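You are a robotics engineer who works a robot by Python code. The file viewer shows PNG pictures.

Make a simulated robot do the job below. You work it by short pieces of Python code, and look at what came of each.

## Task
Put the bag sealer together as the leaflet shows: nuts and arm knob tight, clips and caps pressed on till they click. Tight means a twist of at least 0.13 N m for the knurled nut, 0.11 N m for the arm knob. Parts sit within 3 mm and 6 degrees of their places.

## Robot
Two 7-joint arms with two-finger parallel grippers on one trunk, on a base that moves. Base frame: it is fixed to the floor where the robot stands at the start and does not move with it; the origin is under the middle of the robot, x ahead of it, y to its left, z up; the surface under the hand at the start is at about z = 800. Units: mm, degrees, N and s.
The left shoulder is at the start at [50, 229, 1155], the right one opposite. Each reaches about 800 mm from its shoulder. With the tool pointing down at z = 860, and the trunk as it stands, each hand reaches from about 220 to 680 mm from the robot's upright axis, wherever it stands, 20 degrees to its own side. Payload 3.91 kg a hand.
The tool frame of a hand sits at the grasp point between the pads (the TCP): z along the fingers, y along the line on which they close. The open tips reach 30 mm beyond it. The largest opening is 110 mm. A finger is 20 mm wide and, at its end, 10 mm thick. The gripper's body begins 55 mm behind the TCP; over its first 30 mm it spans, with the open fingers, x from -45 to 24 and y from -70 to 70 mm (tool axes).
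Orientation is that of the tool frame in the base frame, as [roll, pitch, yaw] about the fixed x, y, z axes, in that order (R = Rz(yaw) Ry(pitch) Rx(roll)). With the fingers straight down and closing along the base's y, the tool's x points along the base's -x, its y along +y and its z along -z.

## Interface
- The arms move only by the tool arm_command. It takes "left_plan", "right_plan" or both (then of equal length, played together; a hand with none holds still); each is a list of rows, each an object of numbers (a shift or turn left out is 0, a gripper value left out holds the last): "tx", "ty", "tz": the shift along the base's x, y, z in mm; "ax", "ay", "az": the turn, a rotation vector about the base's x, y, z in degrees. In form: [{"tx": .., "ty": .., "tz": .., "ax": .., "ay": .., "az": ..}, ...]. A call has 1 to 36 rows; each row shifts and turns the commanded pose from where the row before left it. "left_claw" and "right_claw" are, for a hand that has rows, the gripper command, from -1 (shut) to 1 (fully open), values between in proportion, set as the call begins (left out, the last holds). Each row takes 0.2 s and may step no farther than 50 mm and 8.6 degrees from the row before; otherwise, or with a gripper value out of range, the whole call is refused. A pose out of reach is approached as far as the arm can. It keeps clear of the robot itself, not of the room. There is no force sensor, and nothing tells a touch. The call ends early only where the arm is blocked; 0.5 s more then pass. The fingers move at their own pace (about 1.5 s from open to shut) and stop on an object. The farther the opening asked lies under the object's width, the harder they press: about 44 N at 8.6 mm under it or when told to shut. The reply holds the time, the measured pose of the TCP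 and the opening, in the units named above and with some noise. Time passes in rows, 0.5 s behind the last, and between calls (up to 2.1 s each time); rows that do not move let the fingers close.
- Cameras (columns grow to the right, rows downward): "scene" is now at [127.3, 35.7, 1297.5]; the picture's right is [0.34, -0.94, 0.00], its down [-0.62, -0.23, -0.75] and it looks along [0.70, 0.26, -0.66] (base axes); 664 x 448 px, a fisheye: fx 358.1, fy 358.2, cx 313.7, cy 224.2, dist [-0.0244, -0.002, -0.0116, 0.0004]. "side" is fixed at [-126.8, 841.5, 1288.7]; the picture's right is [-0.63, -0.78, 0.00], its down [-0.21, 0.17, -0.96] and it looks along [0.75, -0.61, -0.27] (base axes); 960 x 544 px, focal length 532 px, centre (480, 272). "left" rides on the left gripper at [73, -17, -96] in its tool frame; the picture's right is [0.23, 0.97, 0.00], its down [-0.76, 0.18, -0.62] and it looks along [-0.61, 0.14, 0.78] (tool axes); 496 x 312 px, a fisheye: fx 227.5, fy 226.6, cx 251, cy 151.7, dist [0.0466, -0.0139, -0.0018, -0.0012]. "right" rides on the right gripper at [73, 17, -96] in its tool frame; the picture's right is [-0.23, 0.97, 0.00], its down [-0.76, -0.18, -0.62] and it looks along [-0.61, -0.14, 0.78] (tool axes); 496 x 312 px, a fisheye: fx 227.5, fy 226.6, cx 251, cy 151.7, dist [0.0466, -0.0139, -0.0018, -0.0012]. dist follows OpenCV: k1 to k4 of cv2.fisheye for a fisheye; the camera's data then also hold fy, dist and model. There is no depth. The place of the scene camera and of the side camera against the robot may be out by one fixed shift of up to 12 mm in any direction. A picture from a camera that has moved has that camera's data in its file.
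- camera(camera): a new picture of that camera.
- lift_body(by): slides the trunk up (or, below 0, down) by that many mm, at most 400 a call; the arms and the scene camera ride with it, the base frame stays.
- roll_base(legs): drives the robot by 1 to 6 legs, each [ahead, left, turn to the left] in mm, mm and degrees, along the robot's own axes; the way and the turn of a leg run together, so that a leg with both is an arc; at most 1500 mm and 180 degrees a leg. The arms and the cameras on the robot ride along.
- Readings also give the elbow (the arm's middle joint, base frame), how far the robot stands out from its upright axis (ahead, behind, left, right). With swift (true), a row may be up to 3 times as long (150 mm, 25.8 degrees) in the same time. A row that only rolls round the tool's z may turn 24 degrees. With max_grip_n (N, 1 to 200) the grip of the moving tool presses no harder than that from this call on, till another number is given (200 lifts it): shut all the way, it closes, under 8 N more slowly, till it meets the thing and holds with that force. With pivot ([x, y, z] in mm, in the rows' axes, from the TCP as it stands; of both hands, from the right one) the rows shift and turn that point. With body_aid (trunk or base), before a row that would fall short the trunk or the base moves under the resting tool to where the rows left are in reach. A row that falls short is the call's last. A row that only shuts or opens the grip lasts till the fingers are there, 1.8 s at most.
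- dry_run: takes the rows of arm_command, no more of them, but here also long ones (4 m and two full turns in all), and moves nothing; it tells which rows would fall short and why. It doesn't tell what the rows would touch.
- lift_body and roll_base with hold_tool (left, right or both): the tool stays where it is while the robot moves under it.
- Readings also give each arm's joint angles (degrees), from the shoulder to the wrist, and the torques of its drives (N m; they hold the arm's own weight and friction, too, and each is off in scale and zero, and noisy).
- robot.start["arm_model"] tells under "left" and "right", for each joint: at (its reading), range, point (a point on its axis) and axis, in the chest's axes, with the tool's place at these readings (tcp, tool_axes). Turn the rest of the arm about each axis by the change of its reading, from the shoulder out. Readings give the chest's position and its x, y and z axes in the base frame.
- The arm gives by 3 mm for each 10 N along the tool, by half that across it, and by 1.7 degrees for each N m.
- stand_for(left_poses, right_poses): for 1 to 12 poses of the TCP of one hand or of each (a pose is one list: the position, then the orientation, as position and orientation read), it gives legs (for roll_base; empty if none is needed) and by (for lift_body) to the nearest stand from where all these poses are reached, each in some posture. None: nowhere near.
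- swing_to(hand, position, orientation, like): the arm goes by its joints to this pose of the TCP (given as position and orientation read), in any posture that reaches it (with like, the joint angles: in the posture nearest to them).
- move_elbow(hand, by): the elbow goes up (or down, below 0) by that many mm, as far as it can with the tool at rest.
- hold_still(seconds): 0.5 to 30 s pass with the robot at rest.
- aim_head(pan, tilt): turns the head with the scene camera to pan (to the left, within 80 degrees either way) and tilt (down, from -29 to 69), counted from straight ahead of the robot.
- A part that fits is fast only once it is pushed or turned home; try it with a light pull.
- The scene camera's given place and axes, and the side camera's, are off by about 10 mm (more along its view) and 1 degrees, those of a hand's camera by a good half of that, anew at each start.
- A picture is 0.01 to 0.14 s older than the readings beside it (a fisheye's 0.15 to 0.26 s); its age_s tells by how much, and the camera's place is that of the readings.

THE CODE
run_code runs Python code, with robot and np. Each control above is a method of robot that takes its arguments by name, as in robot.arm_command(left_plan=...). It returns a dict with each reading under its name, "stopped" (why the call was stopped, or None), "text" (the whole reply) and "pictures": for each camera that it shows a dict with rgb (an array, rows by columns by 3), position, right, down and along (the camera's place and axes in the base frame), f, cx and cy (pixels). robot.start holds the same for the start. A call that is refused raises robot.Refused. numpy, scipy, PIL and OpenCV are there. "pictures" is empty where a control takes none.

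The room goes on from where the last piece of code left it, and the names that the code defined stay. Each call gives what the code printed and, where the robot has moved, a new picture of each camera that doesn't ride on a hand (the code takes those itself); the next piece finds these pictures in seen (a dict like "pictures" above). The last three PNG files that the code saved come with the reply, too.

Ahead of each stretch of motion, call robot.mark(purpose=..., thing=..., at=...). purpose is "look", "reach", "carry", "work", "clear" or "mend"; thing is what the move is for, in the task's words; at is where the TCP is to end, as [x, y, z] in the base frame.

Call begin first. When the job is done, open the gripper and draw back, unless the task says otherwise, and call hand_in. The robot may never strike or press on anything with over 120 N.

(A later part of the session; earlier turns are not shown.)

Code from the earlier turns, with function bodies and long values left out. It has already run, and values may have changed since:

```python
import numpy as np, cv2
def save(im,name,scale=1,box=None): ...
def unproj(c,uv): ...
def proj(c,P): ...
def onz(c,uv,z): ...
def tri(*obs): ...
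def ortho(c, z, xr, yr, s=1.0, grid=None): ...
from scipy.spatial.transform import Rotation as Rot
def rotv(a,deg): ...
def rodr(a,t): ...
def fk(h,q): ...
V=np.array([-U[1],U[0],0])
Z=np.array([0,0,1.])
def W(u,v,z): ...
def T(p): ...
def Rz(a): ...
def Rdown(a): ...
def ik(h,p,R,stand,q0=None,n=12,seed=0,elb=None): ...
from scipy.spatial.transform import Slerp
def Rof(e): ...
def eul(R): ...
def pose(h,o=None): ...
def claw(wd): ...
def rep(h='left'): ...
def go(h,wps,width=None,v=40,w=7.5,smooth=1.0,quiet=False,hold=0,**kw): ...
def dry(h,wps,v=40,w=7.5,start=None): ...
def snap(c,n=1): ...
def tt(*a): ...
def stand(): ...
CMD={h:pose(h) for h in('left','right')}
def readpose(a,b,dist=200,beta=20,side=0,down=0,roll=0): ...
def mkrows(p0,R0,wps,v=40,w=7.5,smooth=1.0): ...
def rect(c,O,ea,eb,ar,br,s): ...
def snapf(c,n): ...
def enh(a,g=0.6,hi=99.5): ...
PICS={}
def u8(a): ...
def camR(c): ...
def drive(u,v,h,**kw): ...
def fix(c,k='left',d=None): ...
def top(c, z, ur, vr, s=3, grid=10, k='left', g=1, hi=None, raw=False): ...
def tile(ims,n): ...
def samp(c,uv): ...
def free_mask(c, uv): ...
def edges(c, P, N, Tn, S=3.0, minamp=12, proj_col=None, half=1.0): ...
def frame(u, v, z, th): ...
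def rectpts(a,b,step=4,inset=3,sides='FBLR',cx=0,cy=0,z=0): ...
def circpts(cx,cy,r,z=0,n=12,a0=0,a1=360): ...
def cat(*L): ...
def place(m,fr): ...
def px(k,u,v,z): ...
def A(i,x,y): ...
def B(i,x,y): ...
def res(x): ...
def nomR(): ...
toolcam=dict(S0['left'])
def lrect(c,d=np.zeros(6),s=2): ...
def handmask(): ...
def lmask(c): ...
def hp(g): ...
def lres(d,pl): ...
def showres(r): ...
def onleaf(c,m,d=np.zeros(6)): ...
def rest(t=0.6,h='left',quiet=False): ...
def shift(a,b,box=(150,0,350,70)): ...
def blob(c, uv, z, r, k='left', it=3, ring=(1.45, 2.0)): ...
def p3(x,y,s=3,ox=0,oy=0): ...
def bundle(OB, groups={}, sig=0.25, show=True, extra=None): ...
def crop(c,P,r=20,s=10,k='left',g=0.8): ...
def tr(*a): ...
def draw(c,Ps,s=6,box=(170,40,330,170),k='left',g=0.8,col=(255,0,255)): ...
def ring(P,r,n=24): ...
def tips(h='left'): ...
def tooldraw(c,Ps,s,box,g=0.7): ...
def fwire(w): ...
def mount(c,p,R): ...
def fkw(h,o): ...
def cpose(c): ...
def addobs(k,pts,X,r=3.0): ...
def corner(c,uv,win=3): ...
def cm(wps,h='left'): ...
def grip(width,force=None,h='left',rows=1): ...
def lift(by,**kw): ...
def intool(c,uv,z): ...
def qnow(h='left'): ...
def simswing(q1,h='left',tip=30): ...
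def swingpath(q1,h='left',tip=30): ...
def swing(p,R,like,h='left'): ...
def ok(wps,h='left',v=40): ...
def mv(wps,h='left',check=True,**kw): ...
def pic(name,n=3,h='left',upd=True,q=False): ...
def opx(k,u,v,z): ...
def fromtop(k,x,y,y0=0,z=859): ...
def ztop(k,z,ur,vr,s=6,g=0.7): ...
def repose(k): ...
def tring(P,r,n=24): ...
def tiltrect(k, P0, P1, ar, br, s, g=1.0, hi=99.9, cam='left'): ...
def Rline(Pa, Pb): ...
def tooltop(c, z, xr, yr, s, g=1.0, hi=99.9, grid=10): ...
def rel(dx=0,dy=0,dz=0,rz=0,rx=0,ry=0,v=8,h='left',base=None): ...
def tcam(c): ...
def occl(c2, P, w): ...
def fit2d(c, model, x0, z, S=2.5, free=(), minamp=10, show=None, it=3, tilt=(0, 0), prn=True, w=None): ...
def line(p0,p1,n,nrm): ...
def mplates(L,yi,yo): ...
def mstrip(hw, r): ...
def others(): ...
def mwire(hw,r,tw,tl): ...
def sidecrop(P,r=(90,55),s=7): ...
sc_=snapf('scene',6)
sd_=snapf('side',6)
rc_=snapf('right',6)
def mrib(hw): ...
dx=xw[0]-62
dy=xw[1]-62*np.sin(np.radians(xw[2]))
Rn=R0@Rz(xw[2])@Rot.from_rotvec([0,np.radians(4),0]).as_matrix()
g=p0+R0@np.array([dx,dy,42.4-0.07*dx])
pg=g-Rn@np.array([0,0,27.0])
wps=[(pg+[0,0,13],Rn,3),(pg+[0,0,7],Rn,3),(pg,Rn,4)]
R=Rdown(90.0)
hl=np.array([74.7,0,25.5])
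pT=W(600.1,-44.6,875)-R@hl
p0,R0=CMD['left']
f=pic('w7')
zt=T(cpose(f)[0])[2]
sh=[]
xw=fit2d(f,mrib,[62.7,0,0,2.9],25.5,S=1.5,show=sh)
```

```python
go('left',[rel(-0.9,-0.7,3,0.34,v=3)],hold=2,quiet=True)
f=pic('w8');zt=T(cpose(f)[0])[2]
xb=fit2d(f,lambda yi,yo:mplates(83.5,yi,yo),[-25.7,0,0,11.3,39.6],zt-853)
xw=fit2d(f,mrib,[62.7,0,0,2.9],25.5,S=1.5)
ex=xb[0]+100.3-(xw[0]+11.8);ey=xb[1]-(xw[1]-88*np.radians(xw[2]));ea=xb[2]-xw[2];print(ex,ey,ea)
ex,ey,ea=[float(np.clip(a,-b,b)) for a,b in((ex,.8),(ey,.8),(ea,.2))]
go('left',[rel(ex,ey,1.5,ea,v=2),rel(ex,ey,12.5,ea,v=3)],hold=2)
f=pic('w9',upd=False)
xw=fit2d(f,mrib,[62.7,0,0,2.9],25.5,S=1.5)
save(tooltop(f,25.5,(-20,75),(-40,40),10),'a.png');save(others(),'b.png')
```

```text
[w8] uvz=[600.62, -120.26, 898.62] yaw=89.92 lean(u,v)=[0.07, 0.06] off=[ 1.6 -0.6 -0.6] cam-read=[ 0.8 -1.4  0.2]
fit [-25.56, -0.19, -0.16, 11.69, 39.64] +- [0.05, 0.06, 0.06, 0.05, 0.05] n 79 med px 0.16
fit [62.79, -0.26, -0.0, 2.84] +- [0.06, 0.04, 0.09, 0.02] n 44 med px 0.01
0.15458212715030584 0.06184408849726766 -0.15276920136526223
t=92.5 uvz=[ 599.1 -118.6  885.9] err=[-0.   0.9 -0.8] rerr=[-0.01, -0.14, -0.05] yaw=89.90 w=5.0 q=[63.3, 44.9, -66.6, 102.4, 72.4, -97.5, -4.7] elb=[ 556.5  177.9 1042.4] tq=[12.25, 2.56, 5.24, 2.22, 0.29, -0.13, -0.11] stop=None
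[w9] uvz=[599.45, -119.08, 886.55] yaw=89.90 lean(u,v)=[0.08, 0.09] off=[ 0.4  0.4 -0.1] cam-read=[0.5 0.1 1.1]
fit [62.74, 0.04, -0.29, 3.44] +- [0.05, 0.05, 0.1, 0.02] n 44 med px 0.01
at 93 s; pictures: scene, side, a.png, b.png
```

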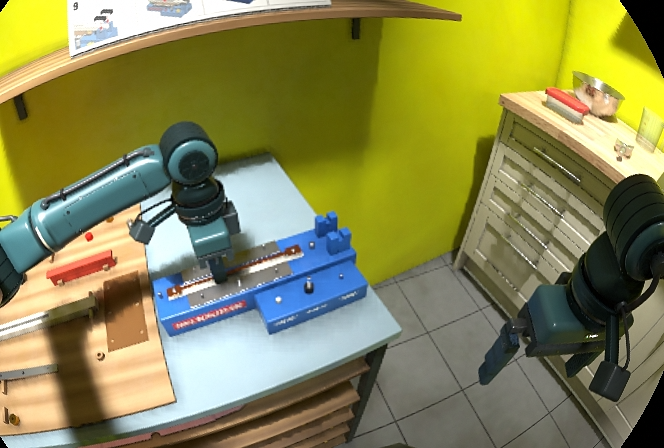

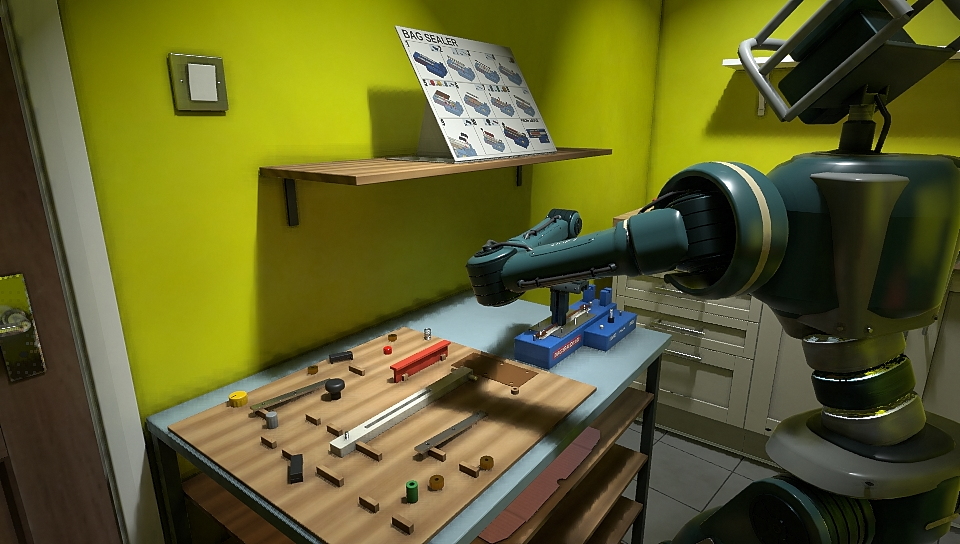

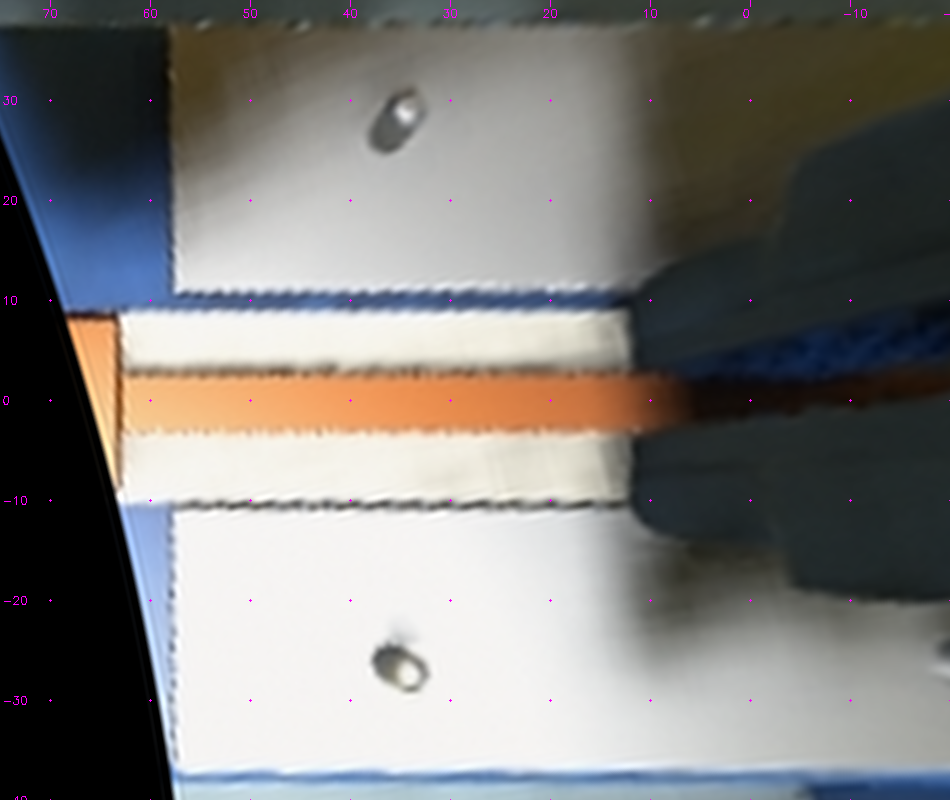

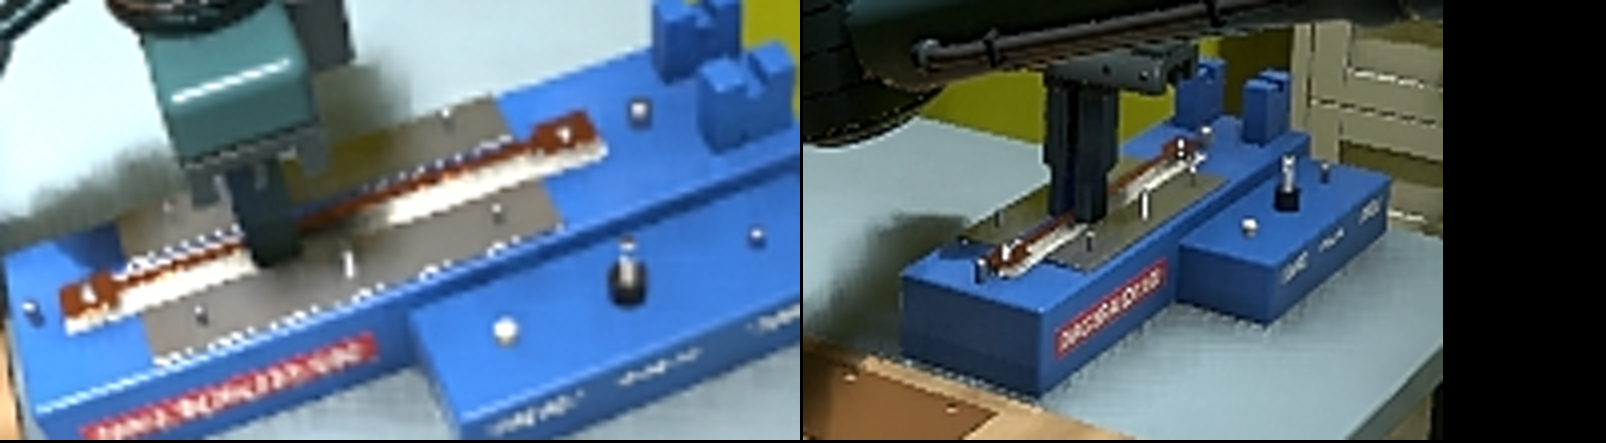

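```python
robot.mark(purpose="clear",thing="heating wire",at=W(600,-90,935).tolist())
go('left',[],width=15,hold=2)
go('left',[rel(dz=-22,v=12),rel(30,-5,-50,v=25)],width=34,hold=2)
f=pic('w10');save(u8(f['rgb']),'a.png',3,(0,0,496,220));save(others(),'b.png')
save(tile([ztop(k,818,(450,540),(290,450),4.5) for k in('s1','s2','s3','s5')],2),'c.png')
```

```text
t=93.3 uvz=[ 599.  -118.6  885.8] err=[-0.1  0.9 -0.9] rerr=[-0.01, -0.14, -0.05] yaw=89.90 w=15.0 q=[63.3, 44.9, -66.6, 102.4, 72.4, -97.5, -4.7] elb=[ 556.5  177.9 1042.4] tq=[12.49, 2.16, 5.11, 2.06, 0.03, -0.07, -0.01] stop=None
t=95.0 uvz=[594.  -88.6 936.1] err=[-0.1  1.  -0.7] rerr=[-0.01, -0.14, -0.05] yaw=89.90 w=33.9 q=[66.1, 50.4, -62.6, 108.8, 78.2, -102.8, -3.6] elb=[ 555.   203.7 1066.5] tq=[11.92, 3.54, 5.17, 1.65, 0.07, -0.06, -0.03] stop=None
[w10] uvz=[594.01, -89.69, 936.18] yaw=89.98 lean(u,v)=[0.09, 0.13] off=[-0.1 -0.1 -0.6] cam-read=[-0.3 -1.1 -0. ]
at 95 s; pictures: scene, side, a.png, b.png, c.png
```

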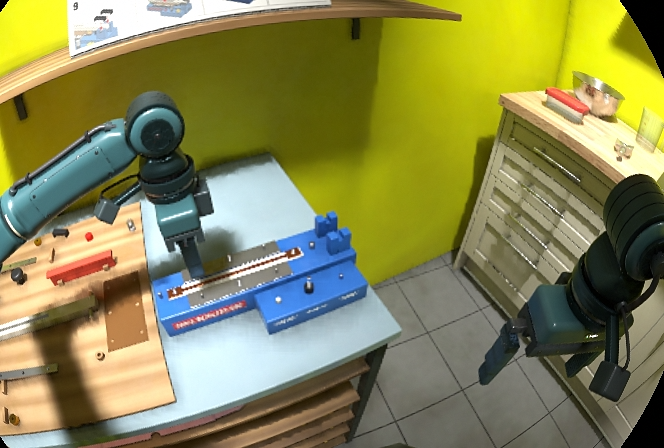

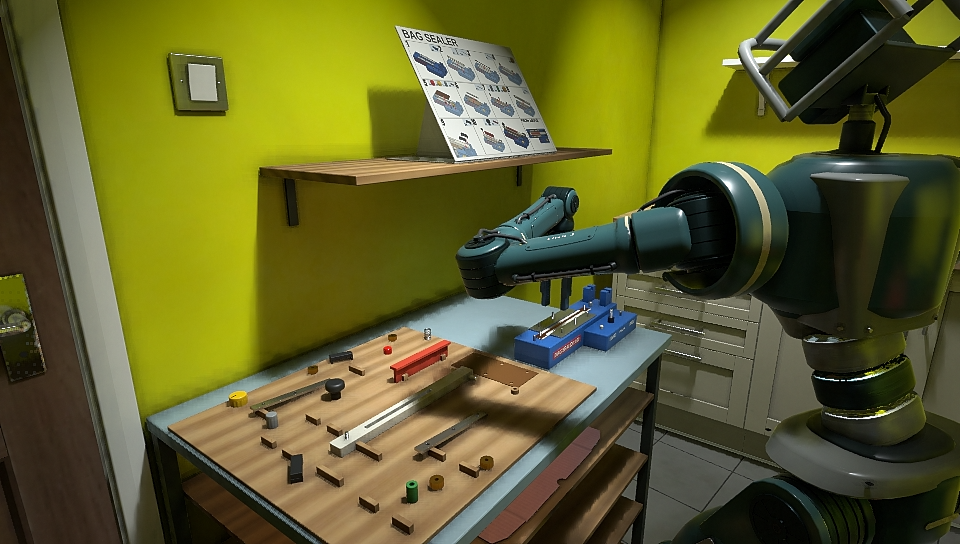

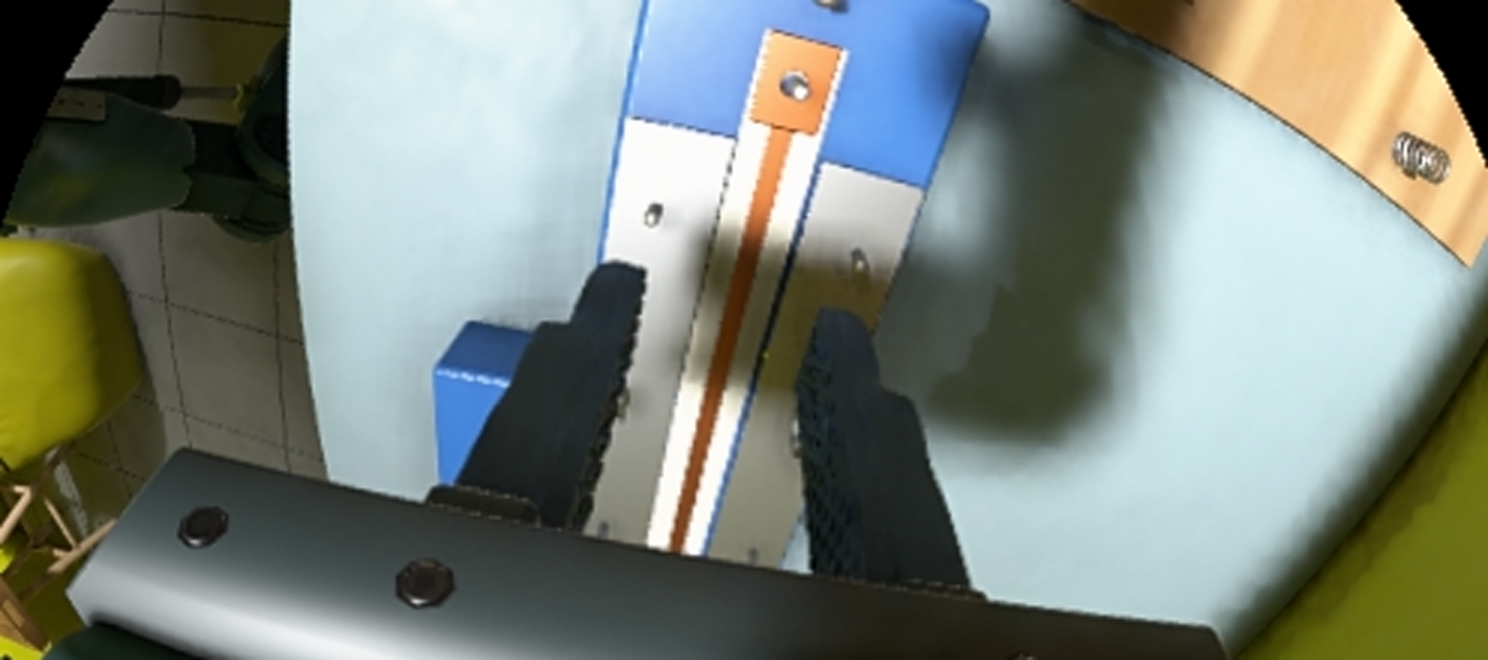

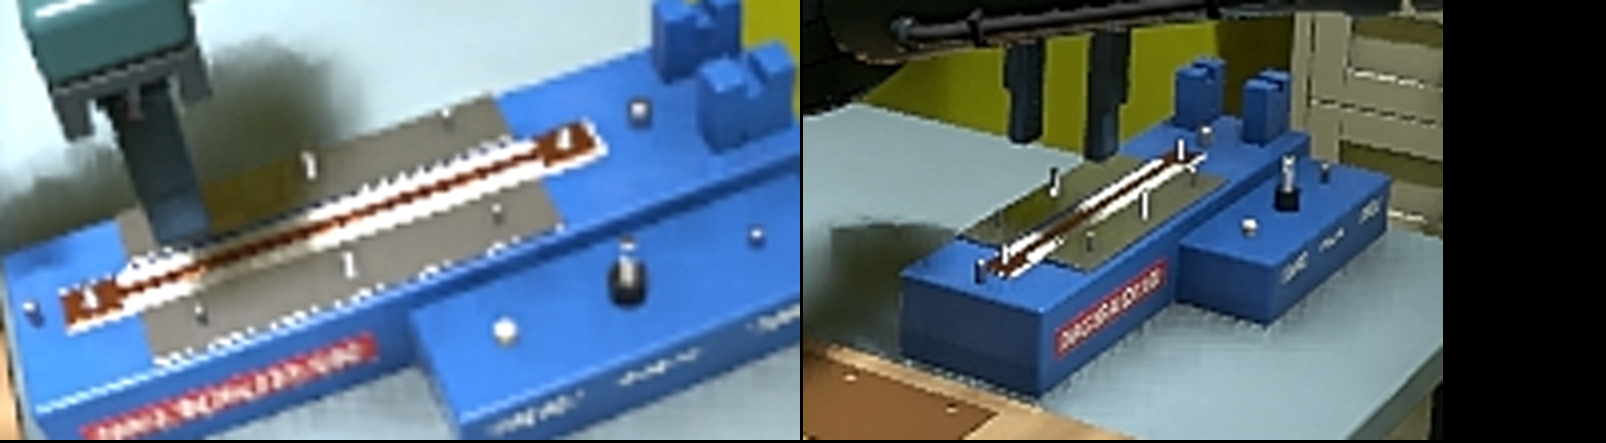

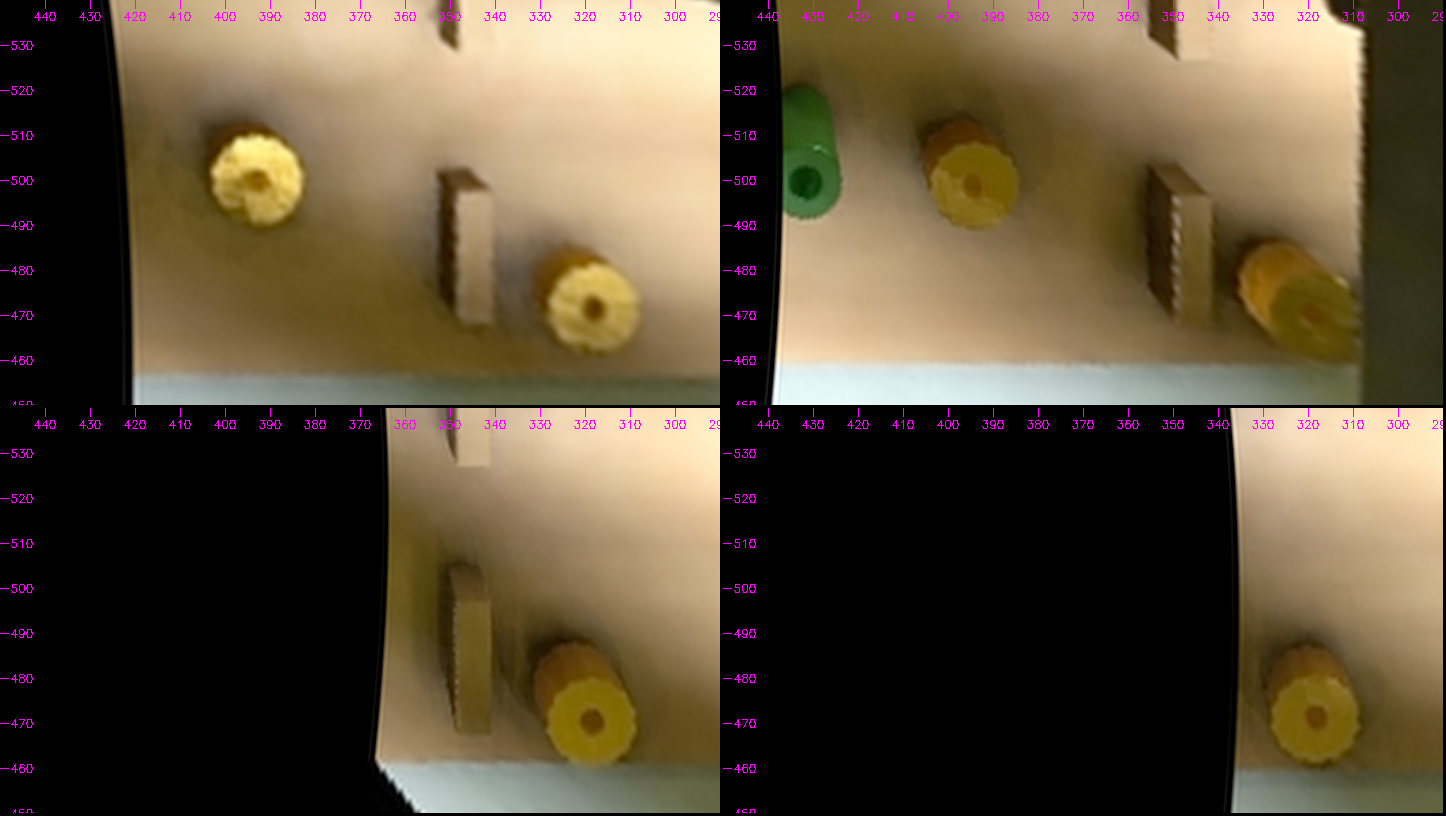

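```python
def side_rect(k,P,hw=22,zr=(845,880),s=9,cam='left',g=0.8):
    # vertical plane through P, facing the camera
    c=fix(PICS[k],cam);d=P-c['position'];d[2]=0;d/=np.linalg.norm(d);ea=np.cross(d,Z)
    im=np.ascontiguousarray(enh(rect(c,np.array([P[0],P[1],0]),ea,Z,(-hw,hw),zr,s),g))
    for z in np.arange(zr[0],zr[1],5):
        r=int(round((zr[1]-z)*s));cv2.line(im,(0,r),(6,r),(255,0,255),1);cv2.putText(im,str(int(z)),(8,r+4),0,0.38,(255,0,255),1);cv2.circle(im,(int(hw*s),r),1,(255,0,255),-1)
    cv2.putText(im,k,(im.shape[1]-30,12),0,0.45,(255,0,0),1);return im
ims=[side_rect(k,W(600.3,v_,0),12) for v_ in(-19.6,-44.2) for k in('f1','f3','f4','f6','u1','u2')]
save(tile(ims,6),'a.png')
ims=[side_rect(k,W(472.5,318.5,0),16,(800,830)) for k in('s2','s3','s4','s5','f3')]+[side_rect(k,W(600,-275,0),16) for k in('u1','u2')]+[side_rect(k,W(600,-243.5,0),16) for k in('b1','L1')]
save(tile(ims,5),'b.png')
```

```text
at 95 s; pictures: a.png, b.png
```

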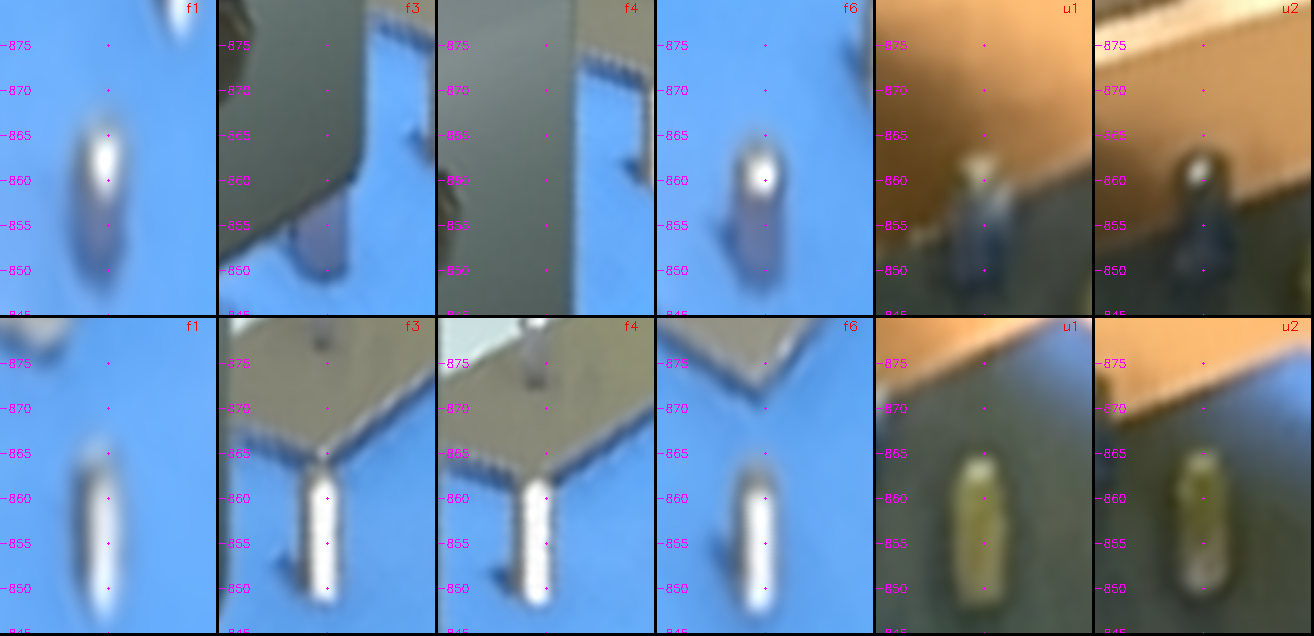

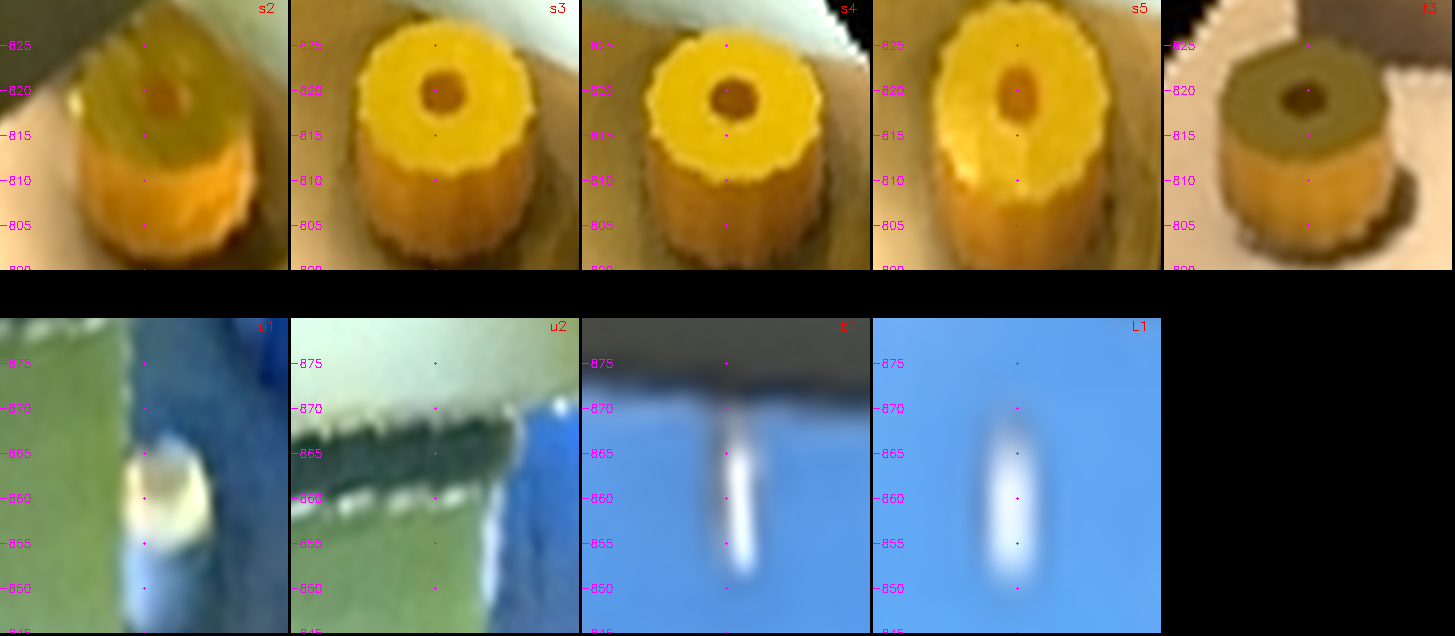

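```python
nA=W(472.5,318.5,819)
wps=[(W(540,110,935),Rdown(175)),(nA+W(0,0,62),Rdown(262))]
dry('left',cm(wps+[(nA+W(0,0,27),Rdown(262))]))
dry('left',cm(wps+[(nA+W(0,0,27),Rdown(262)),(nA+W(0,0,100),Rdown(262)),(W(600,-44,920),Rdown(255))]))
```

```text
every row is in reach
every row is in reach
at 95 s; pictures: scene, side
```

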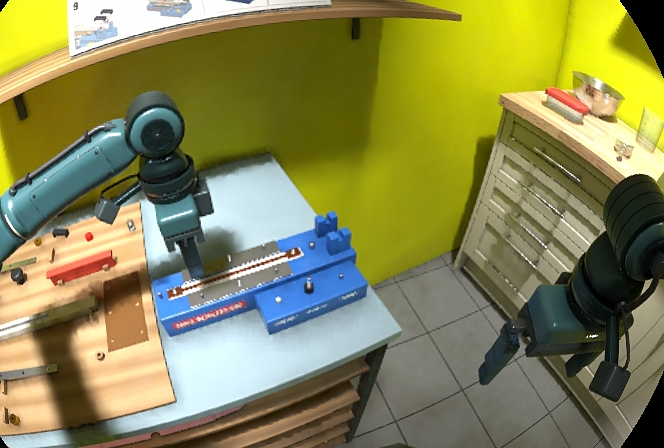

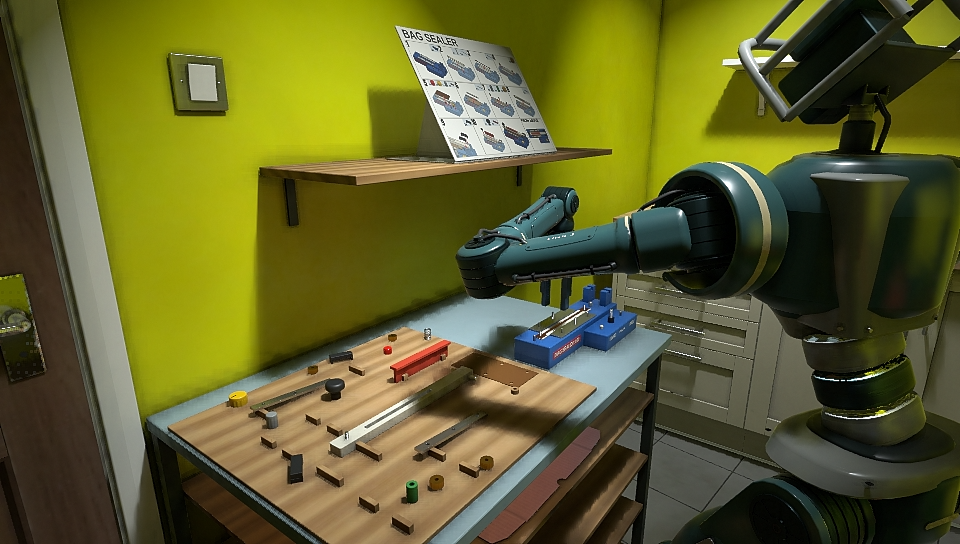

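```python
robot.mark(purpose="reach",thing="knurled nut",at=(nA+W(0,0,27)).tolist())
mv([(W(540,110,935),Rdown(175)),(nA+W(0,0,70),Rdown(258)),(nA+W(0,0,46),Rdown(262),15)],hold=3,w=8.3)
f=pic('n1');zt=T(cpose(f)[0])[2]
def mnut(ro,ri): return cat(circpts(0,0,ro,n=40),circpts(0,0,ri,n=16))
def totool(f,P): p,R=cpose(f);return R.T@(P-p)
t=totool(f,nA);sh=[]
xn=fit2d(f,mnut,[t[0],t[1],0,9.8,2.6],t[2],S=2.5,show=sh)
save(tooldraw(f,np.vstack(sh),9,(190,50,310,150)),'a.png')
```

```text
t=100.3 uvz=[472.5 320.1 864.4] err=[-0.1  1.5 -1.2] rerr=[-0.09, -0.11, -0.06] yaw=-98.10 w=33.9 q=[53.1, 132.4, -96.2, 128.7, 88.9, -48.5, 110.2] elb=[ 268.1  409.1 1253.2] tq=[-2.6, 9.22, 3.64, 0.13, 0.06, -0.08, -0.03] stop=None
[n1] uvz=[472.49, 319.42, 864.63] yaw=-98.11 lean(u,v)=[-0.12, 0.03] off=[-0.1  0.8 -1. ] cam-read=[-0.3 -0.5  0.3]
fit [0.79, 0.9, 0.0, 11.66, 2.64] +- [0.07, 0.05, 5.0, 0.05, 0.1] n 44 med px 0.28
at 100 s; pictures: scene, side, a.png
```

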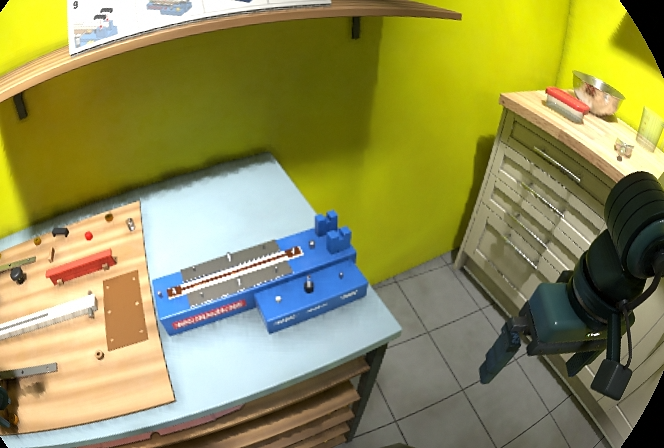

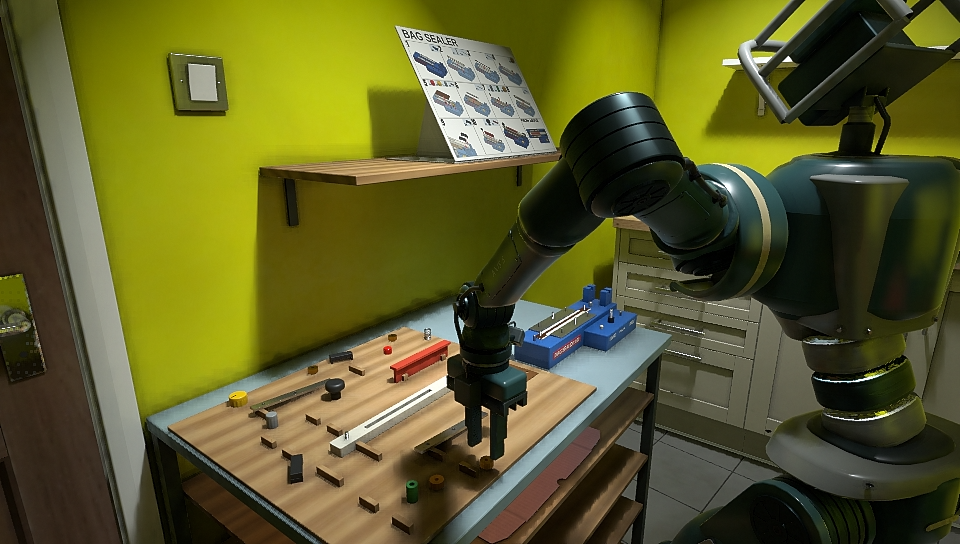

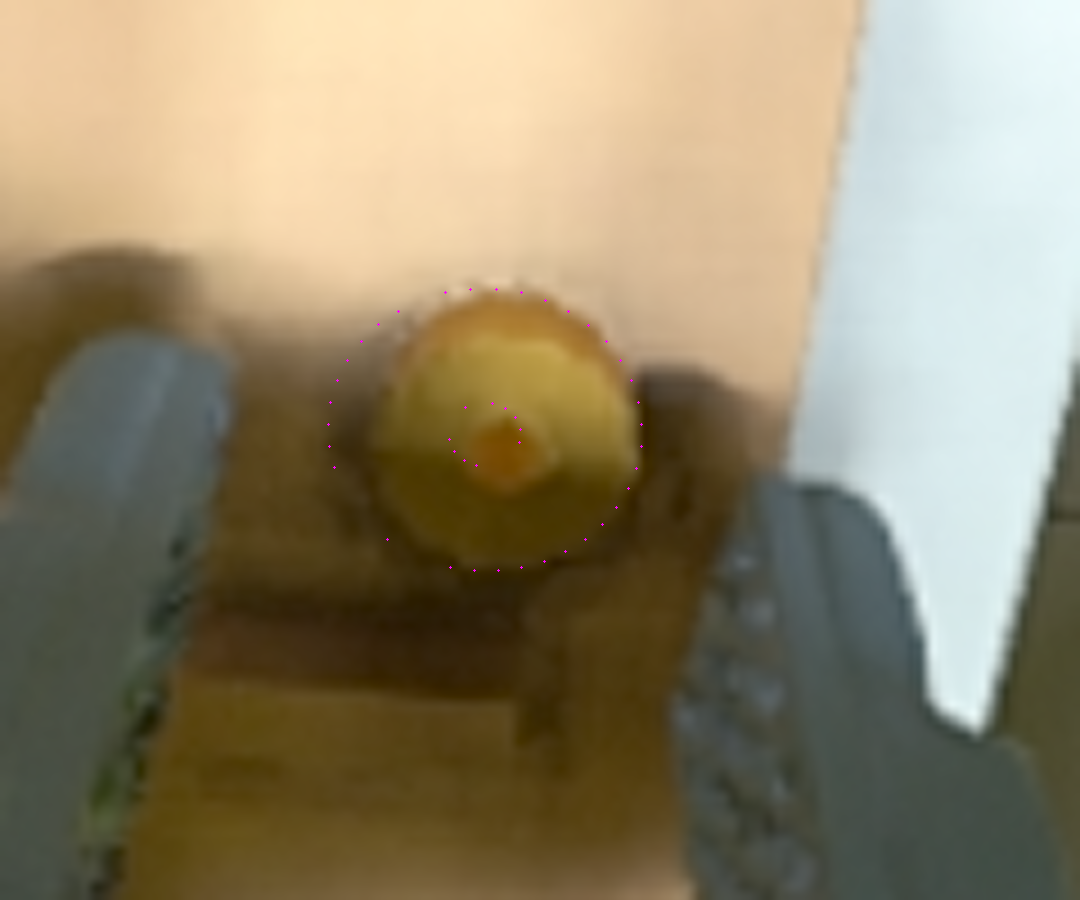

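```python
tc=fix(toolcam)
t=onz(tc,p3(503,456,9,190,50),zt-819)[0];print(t)
go('left',[rel(t[0],t[1],t[2]-33,v=8),rel(t[0],t[1],t[2]-27.3,v=4)],width=27,hold=1)
grip(0,30)
robot.mark(purpose="carry",thing="knurled nut",at=W(600,-44,894).tolist())
go('left',[rel(dz=-30,v=12)],hold=2)
f=pic('n2')
save(tooltop(f,27.3,(-20,30),(-22,22),18,0.7,99.5,5),'a.png')
```

```text
[-0.7  2.7 45.6]
t=101.6 uvz=[469.2 320.8 846. ] err=[-0.9  1.2 -1.3] rerr=[-0.07, -0.02, -0.06] yaw=-98.10 w=27.0 q=[52.8, 130.2, -99.6, 127.7, 85.9, -45.4, 111.9] elb=[ 276.9  409.6 1248.6] tq=[-2.58, 8.2, 3.33, -0.06, -0.02, 0.04, 0.01] stop=None
t=102.4 uvz=[469.2 320.8 846. ] err=[-0.9  1.2 -1.3] rerr=[-0.07, -0.02, -0.06] yaw=-98.10 w=18.8 q=[52.8, 130.2, -99.6, 127.7, 85.9, -45.4, 111.9] elb=[ 276.9  409.6 1248.6] tq=[-2.07, 8.96, 3.41, 0.19, 0.04, -0.03, -0.04] stop=None
t=103.7 uvz=[468.4 321.3 877.9] err=[-1.7  1.7  0.6] rerr=[-0.07, -0.02, -0.06] yaw=-98.10 w=18.8 q=[52.3, 135.0, -94.1, 129.8, 91.5, -49.5, 108.1] elb=[ 258.3  404.5 1262.1] tq=[-2.68, 7.88, 3.32, -0.41, -0.02, 0.01, 0.03] stop=None
[n2] uvz=[469.27, 321.17, 877.82] yaw=-98.08 lean(u,v)=[-0.08, 0.03] off=[-0.8  1.5  0.6] cam-read=[ 1.5  0.6 -0.4]
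at 104 s; pictures: scene, side, a.png
```

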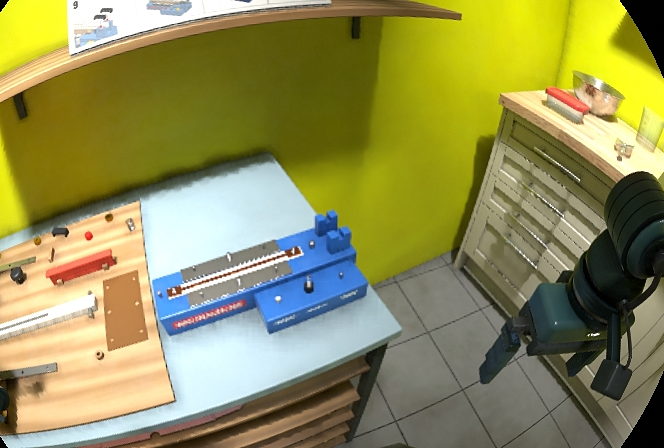

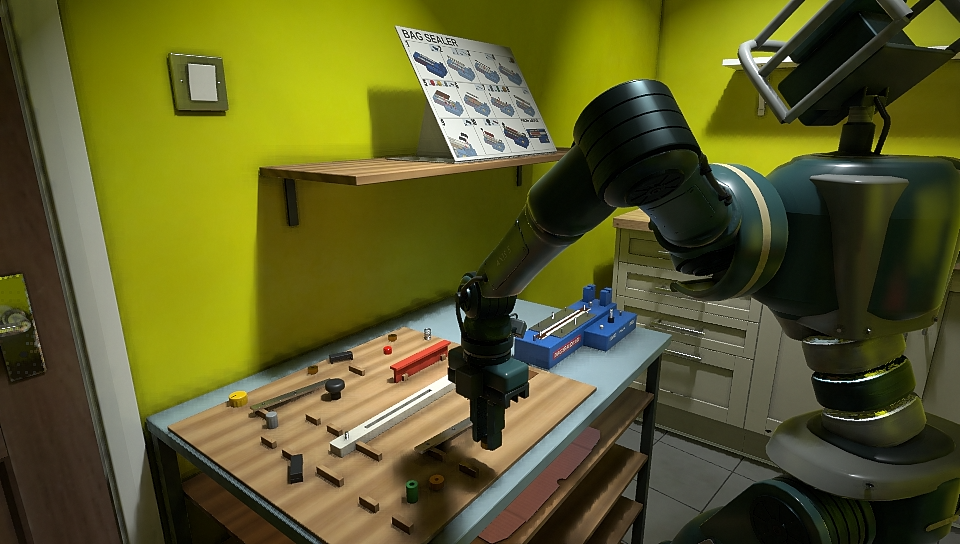

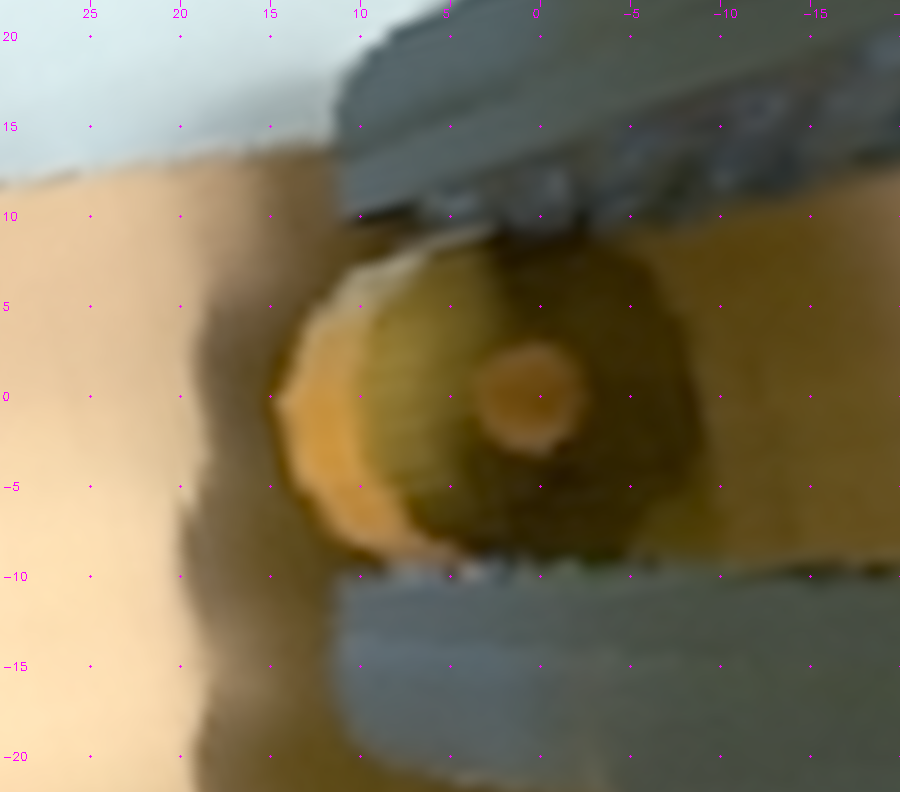

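```python
BASE=dict(c=W(600.2,-144.4,853))
def basefit(name,S=2.5,show=None,model=None,zb=853,prn=True):
    f=PICS[name];p,R=cpose(f);t=R.T@(BASE['c']+[0,0,zb-853]-p);vx=R.T@V;n=R.T@Z
    th=np.degrees(np.arctan2(vx[1],vx[0]));tilt=(-n[0]/n[2],-n[1]/n[2]);z0=t[2]-tilt[0]*t[0]-tilt[1]*t[1]
    x=fit2d(f,model or (lambda yi,yo:mplates(83.5,yi,yo)),[t[0],t[1],th]+([11.5,39.6] if model is None else []),z0,S=S,tilt=tilt,show=show,prn=prn)
    def B(a,b,z):  # base coordinates (a along +v, b along +u, height) -> tool frame
        q=Rz(x[2])@[a,b,0]+[x[0],x[1],0];q[2]=z0+tilt[0]*q[0]+tilt[1]*q[1];return q+n*(z-zb)
    def inv(uv,z):
        c2=tcam(f);d=unproj(c2,uv)[0];o=B(0,0,z);P=c2['position']+d*((o-c2['position'])@n)/(d@n);return (Rz(-x[2])@(P-o))[:2]
    B.inv=inv;B.th=x[2];B.f=f
    if prn: print('  base centre',T(p+R@B(0,0,853)).round(2).tolist(),'turn vs table',round(x[2]-th,2))
    return B
def basetop(B,z,ar,br,s=12,g=0.8,grid=5,hi=99.7):
    o=B(0,0,z);ea=B(1,0,z)-o;eb=B(0,1,z)-o
    im=np.ascontiguousarray(enh(rect(tcam(B.f),o,-ea,eb,(-ar[1],-ar[0]),br,s),g,hi))
    for x in np.arange(np.ceil(ar[0]/grid)*grid,ar[1],grid):
        q=int(round((ar[1]-x)*s));cv2.putText(im,str(int(x)),(q-8,12),0,0.38,(255,0,255),1)
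        for y in np.arange(np.ceil(br[0]/grid)*grid,br[1],grid): cv2.circle(im,(q,int(round((br[1]-y)*s))),1,(255,0,255),-1)
    for y in np.arange(np.ceil(br[0]/grid)*grid,br[1],grid): cv2.putText(im,str(int(y)),(2,int(round((br[1]-y)*s))+4),0,0.38,(255,0,255),1)
    return im
stL=W(600.2,-44.1,865)
mv([(W(480,290,925),Rdown(261),25),(stL+W(-5,30,62),Rdown(256)),(stL+W(0,0,46),Rdown(255),12)],hold=3,v=45)
f=pic('n3');sh=[]
B=basefit('n3',show=sh);print(B(100.3,0,865))
ims=[basetop(basefit(k),865,(85,130),(-15,15)) for k in('w10','s9')]
save(tile(ims,2),'b.png')
save(tooldraw(f,np.vstack(sh),4,(100,0,400,200)),'a.png')
```

```text
t=107.2 uvz=[601.4 -44.8 910.9] err=[0.4 0.8 0.5] rerr=[-0.12, 0.52, -0.05] yaw=-105.00 w=18.8 q=[58.1, 57.5, -57.3, 111.7, 76.7, -100.3, 156.1] elb=[ 538.2  245.2 1051.4] tq=[10.35, 4.6, 5.05, 1.99, 0.04, -0.03, 0.01] stop=None
[n3] uvz=[602.12, -45.68, 911.35] yaw=-104.90 lean(u,v)=[-0.38, -0.22] off=[ 1.1 -0.   0.9] cam-read=[ 1.  -0.7  0.7]
fit [94.87, -23.94, 165.12, 11.5, 39.91] +- [0.06, 0.11, 0.1, 0.09, 0.04] n 61 med px 0.14
  base centre [600.46, -143.74, 853.0] turn vs table 0.02
[-2.   1.9 46.4]
fit [-56.79, 5.8, 0.06, 10.24, 39.36] +- [0.05, 0.05, 0.06, 0.05, 0.09] n 89 med px 0.15
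  base centre [599.91, -146.3, 853.0] turn vs table 0.08
fit [-54.25, -8.05, -0.37, 9.27, 40.13] +- [0.05, 0.06, 0.05, 0.07, 0.05] n 78 med px 0.08
  base centre [600.23, -145.78, 853.0] turn vs table -0.13
at 107 s; pictures: scene, side, b.png, a.png
```

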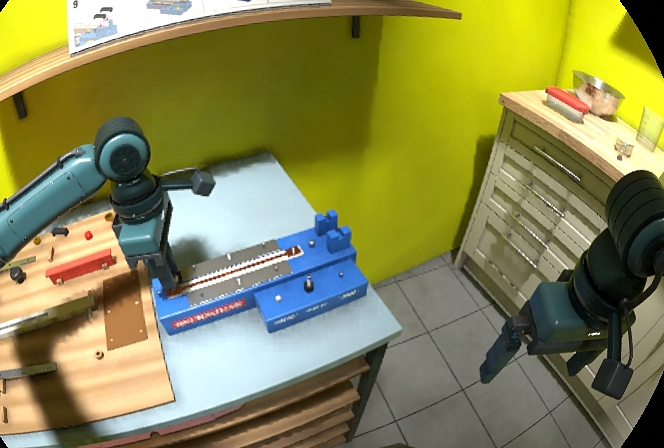

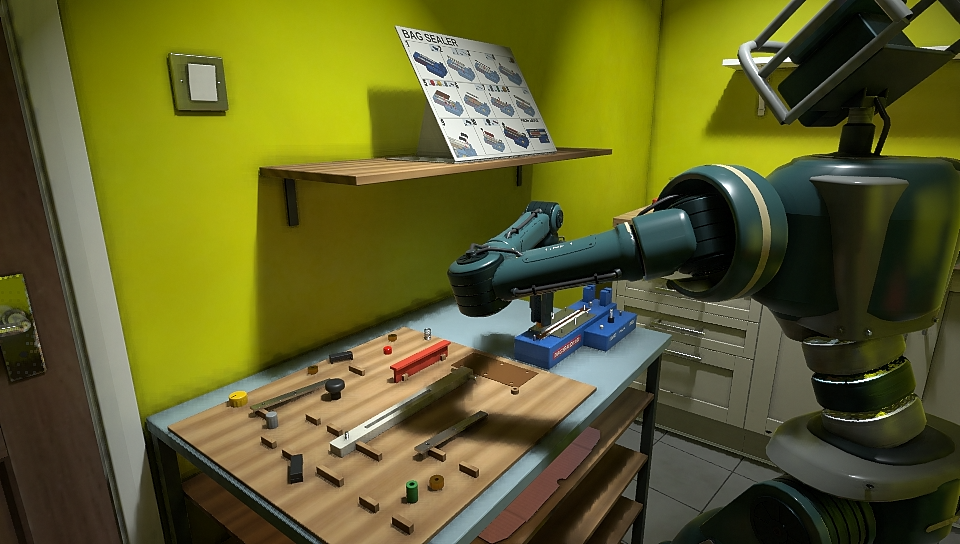

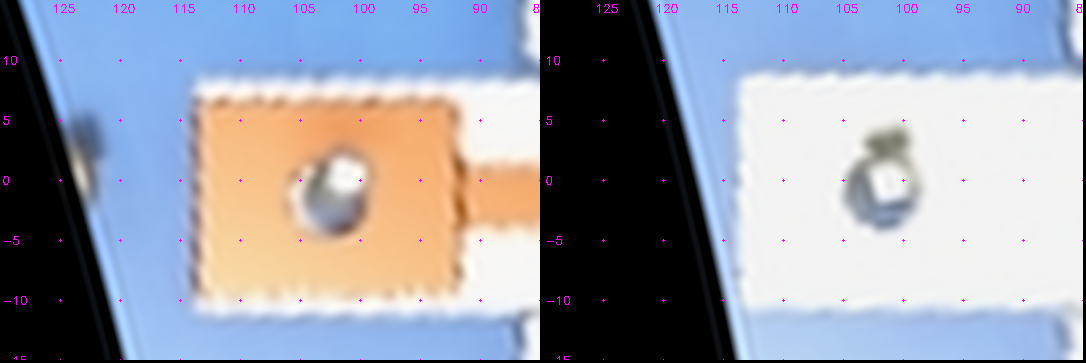

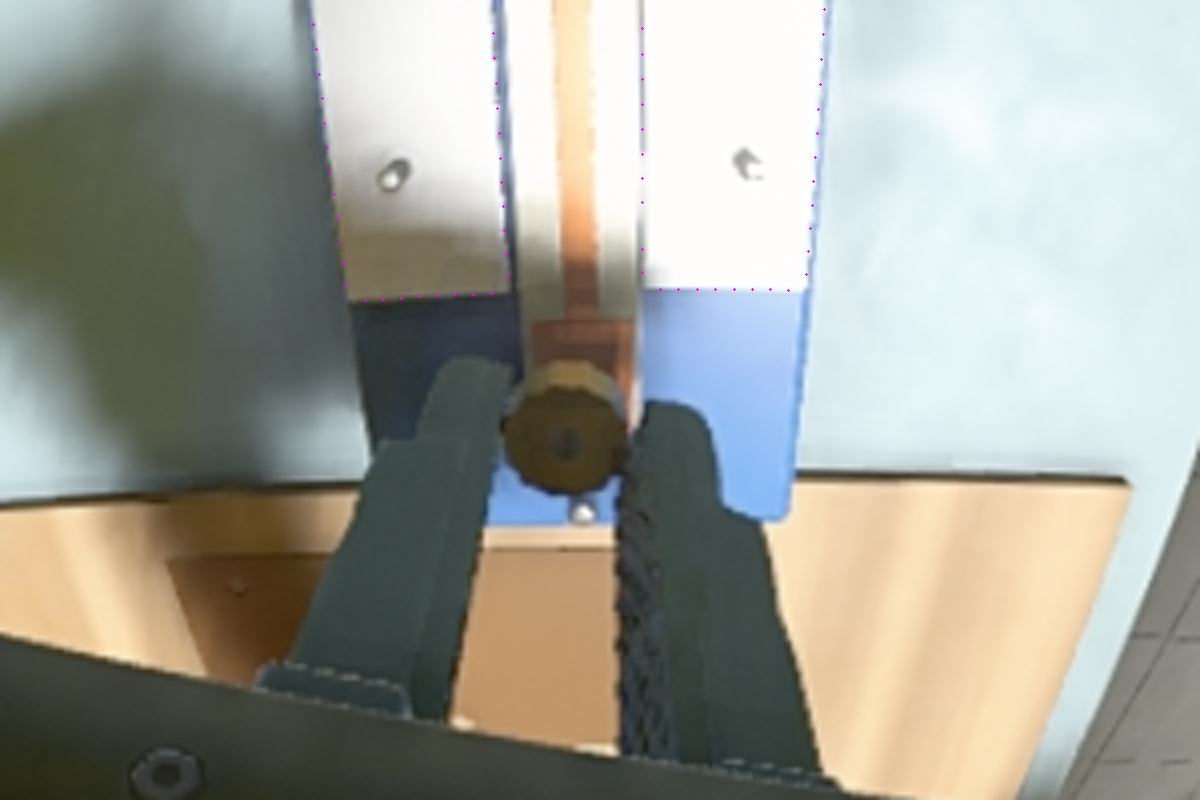

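```python
print(B.inv(p3(582,513,4,100,0),861.5))
def align(B,a,b,z,tip,gap,v=5,level=True):
    # waypoint that puts the tool point tip at base point (a,b,z+gap), tool upright
    t=B(a,b,z+gap);n=B(a,b,z+1)-B(a,b,z);rv=np.cross([0,0,1.],-n) if level else np.zeros(3)
    Rr=Rot.from_rotvec(rv).as_matrix();d=t-Rr@np.array(tip,float);p,R=CMD['left']
    print('  shift',d.round(2).tolist(),'lean fix',np.degrees(rv).round(2).tolist());return (p+R@d,R@Rr,v)
go('left',[align(B,100.8,0,865,(0.5,0,40.3),2.0)],hold=3)
f=pic('n4');B=basefit('n4');print(B(100.8,0,865).round(2).tolist(),B.inv(blob(f,proj(tcam(f),B(125.5,0,861.5))[0],861.5,1.8),861.5))
save(tooltop(f,27.3,(-20,40),(-22,22),15,0.7,99.5,5),'a.png');save(others(),'b.png')
```

```text
[124.1  -0.1]
  shift [-2.75, 2.25, 4.05] lean fix [0.31, -0.31, 0.0]
t=108.3 uvz=[599.9 -41.8 906.8] err=[0.3 0.6 0.4] rerr=[-0.15, 0.02, -0.05] yaw=-105.00 w=18.8 q=[57.3, 58.1, -57.6, 112.7, 75.7, -99.7, 156.5] elb=[ 533.7  247.  1049.9] tq=[11.04, 4.56, 5.07, 1.54, 0.03, 0.0, -0.02] stop=None
[n4] uvz=[599.63, -42.81, 906.91] yaw=-105.07 lean(u,v)=[0.38, 0.08] off=[ 0.1 -0.4  0.5] cam-read=[-0.9 -1.   0. ]
fit [97.45, -26.46, 165.05, 11.67, 40.02] +- [0.05, 0.1, 0.09, 0.05, 0.04] n 58 med px 0.09
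  base centre [600.21, -143.72, 853.0] turn vs table 0.12
[0.03, -0.53, 41.91] [125.1   1.2]
at 108 s; pictures: scene, side, a.png, b.png
```

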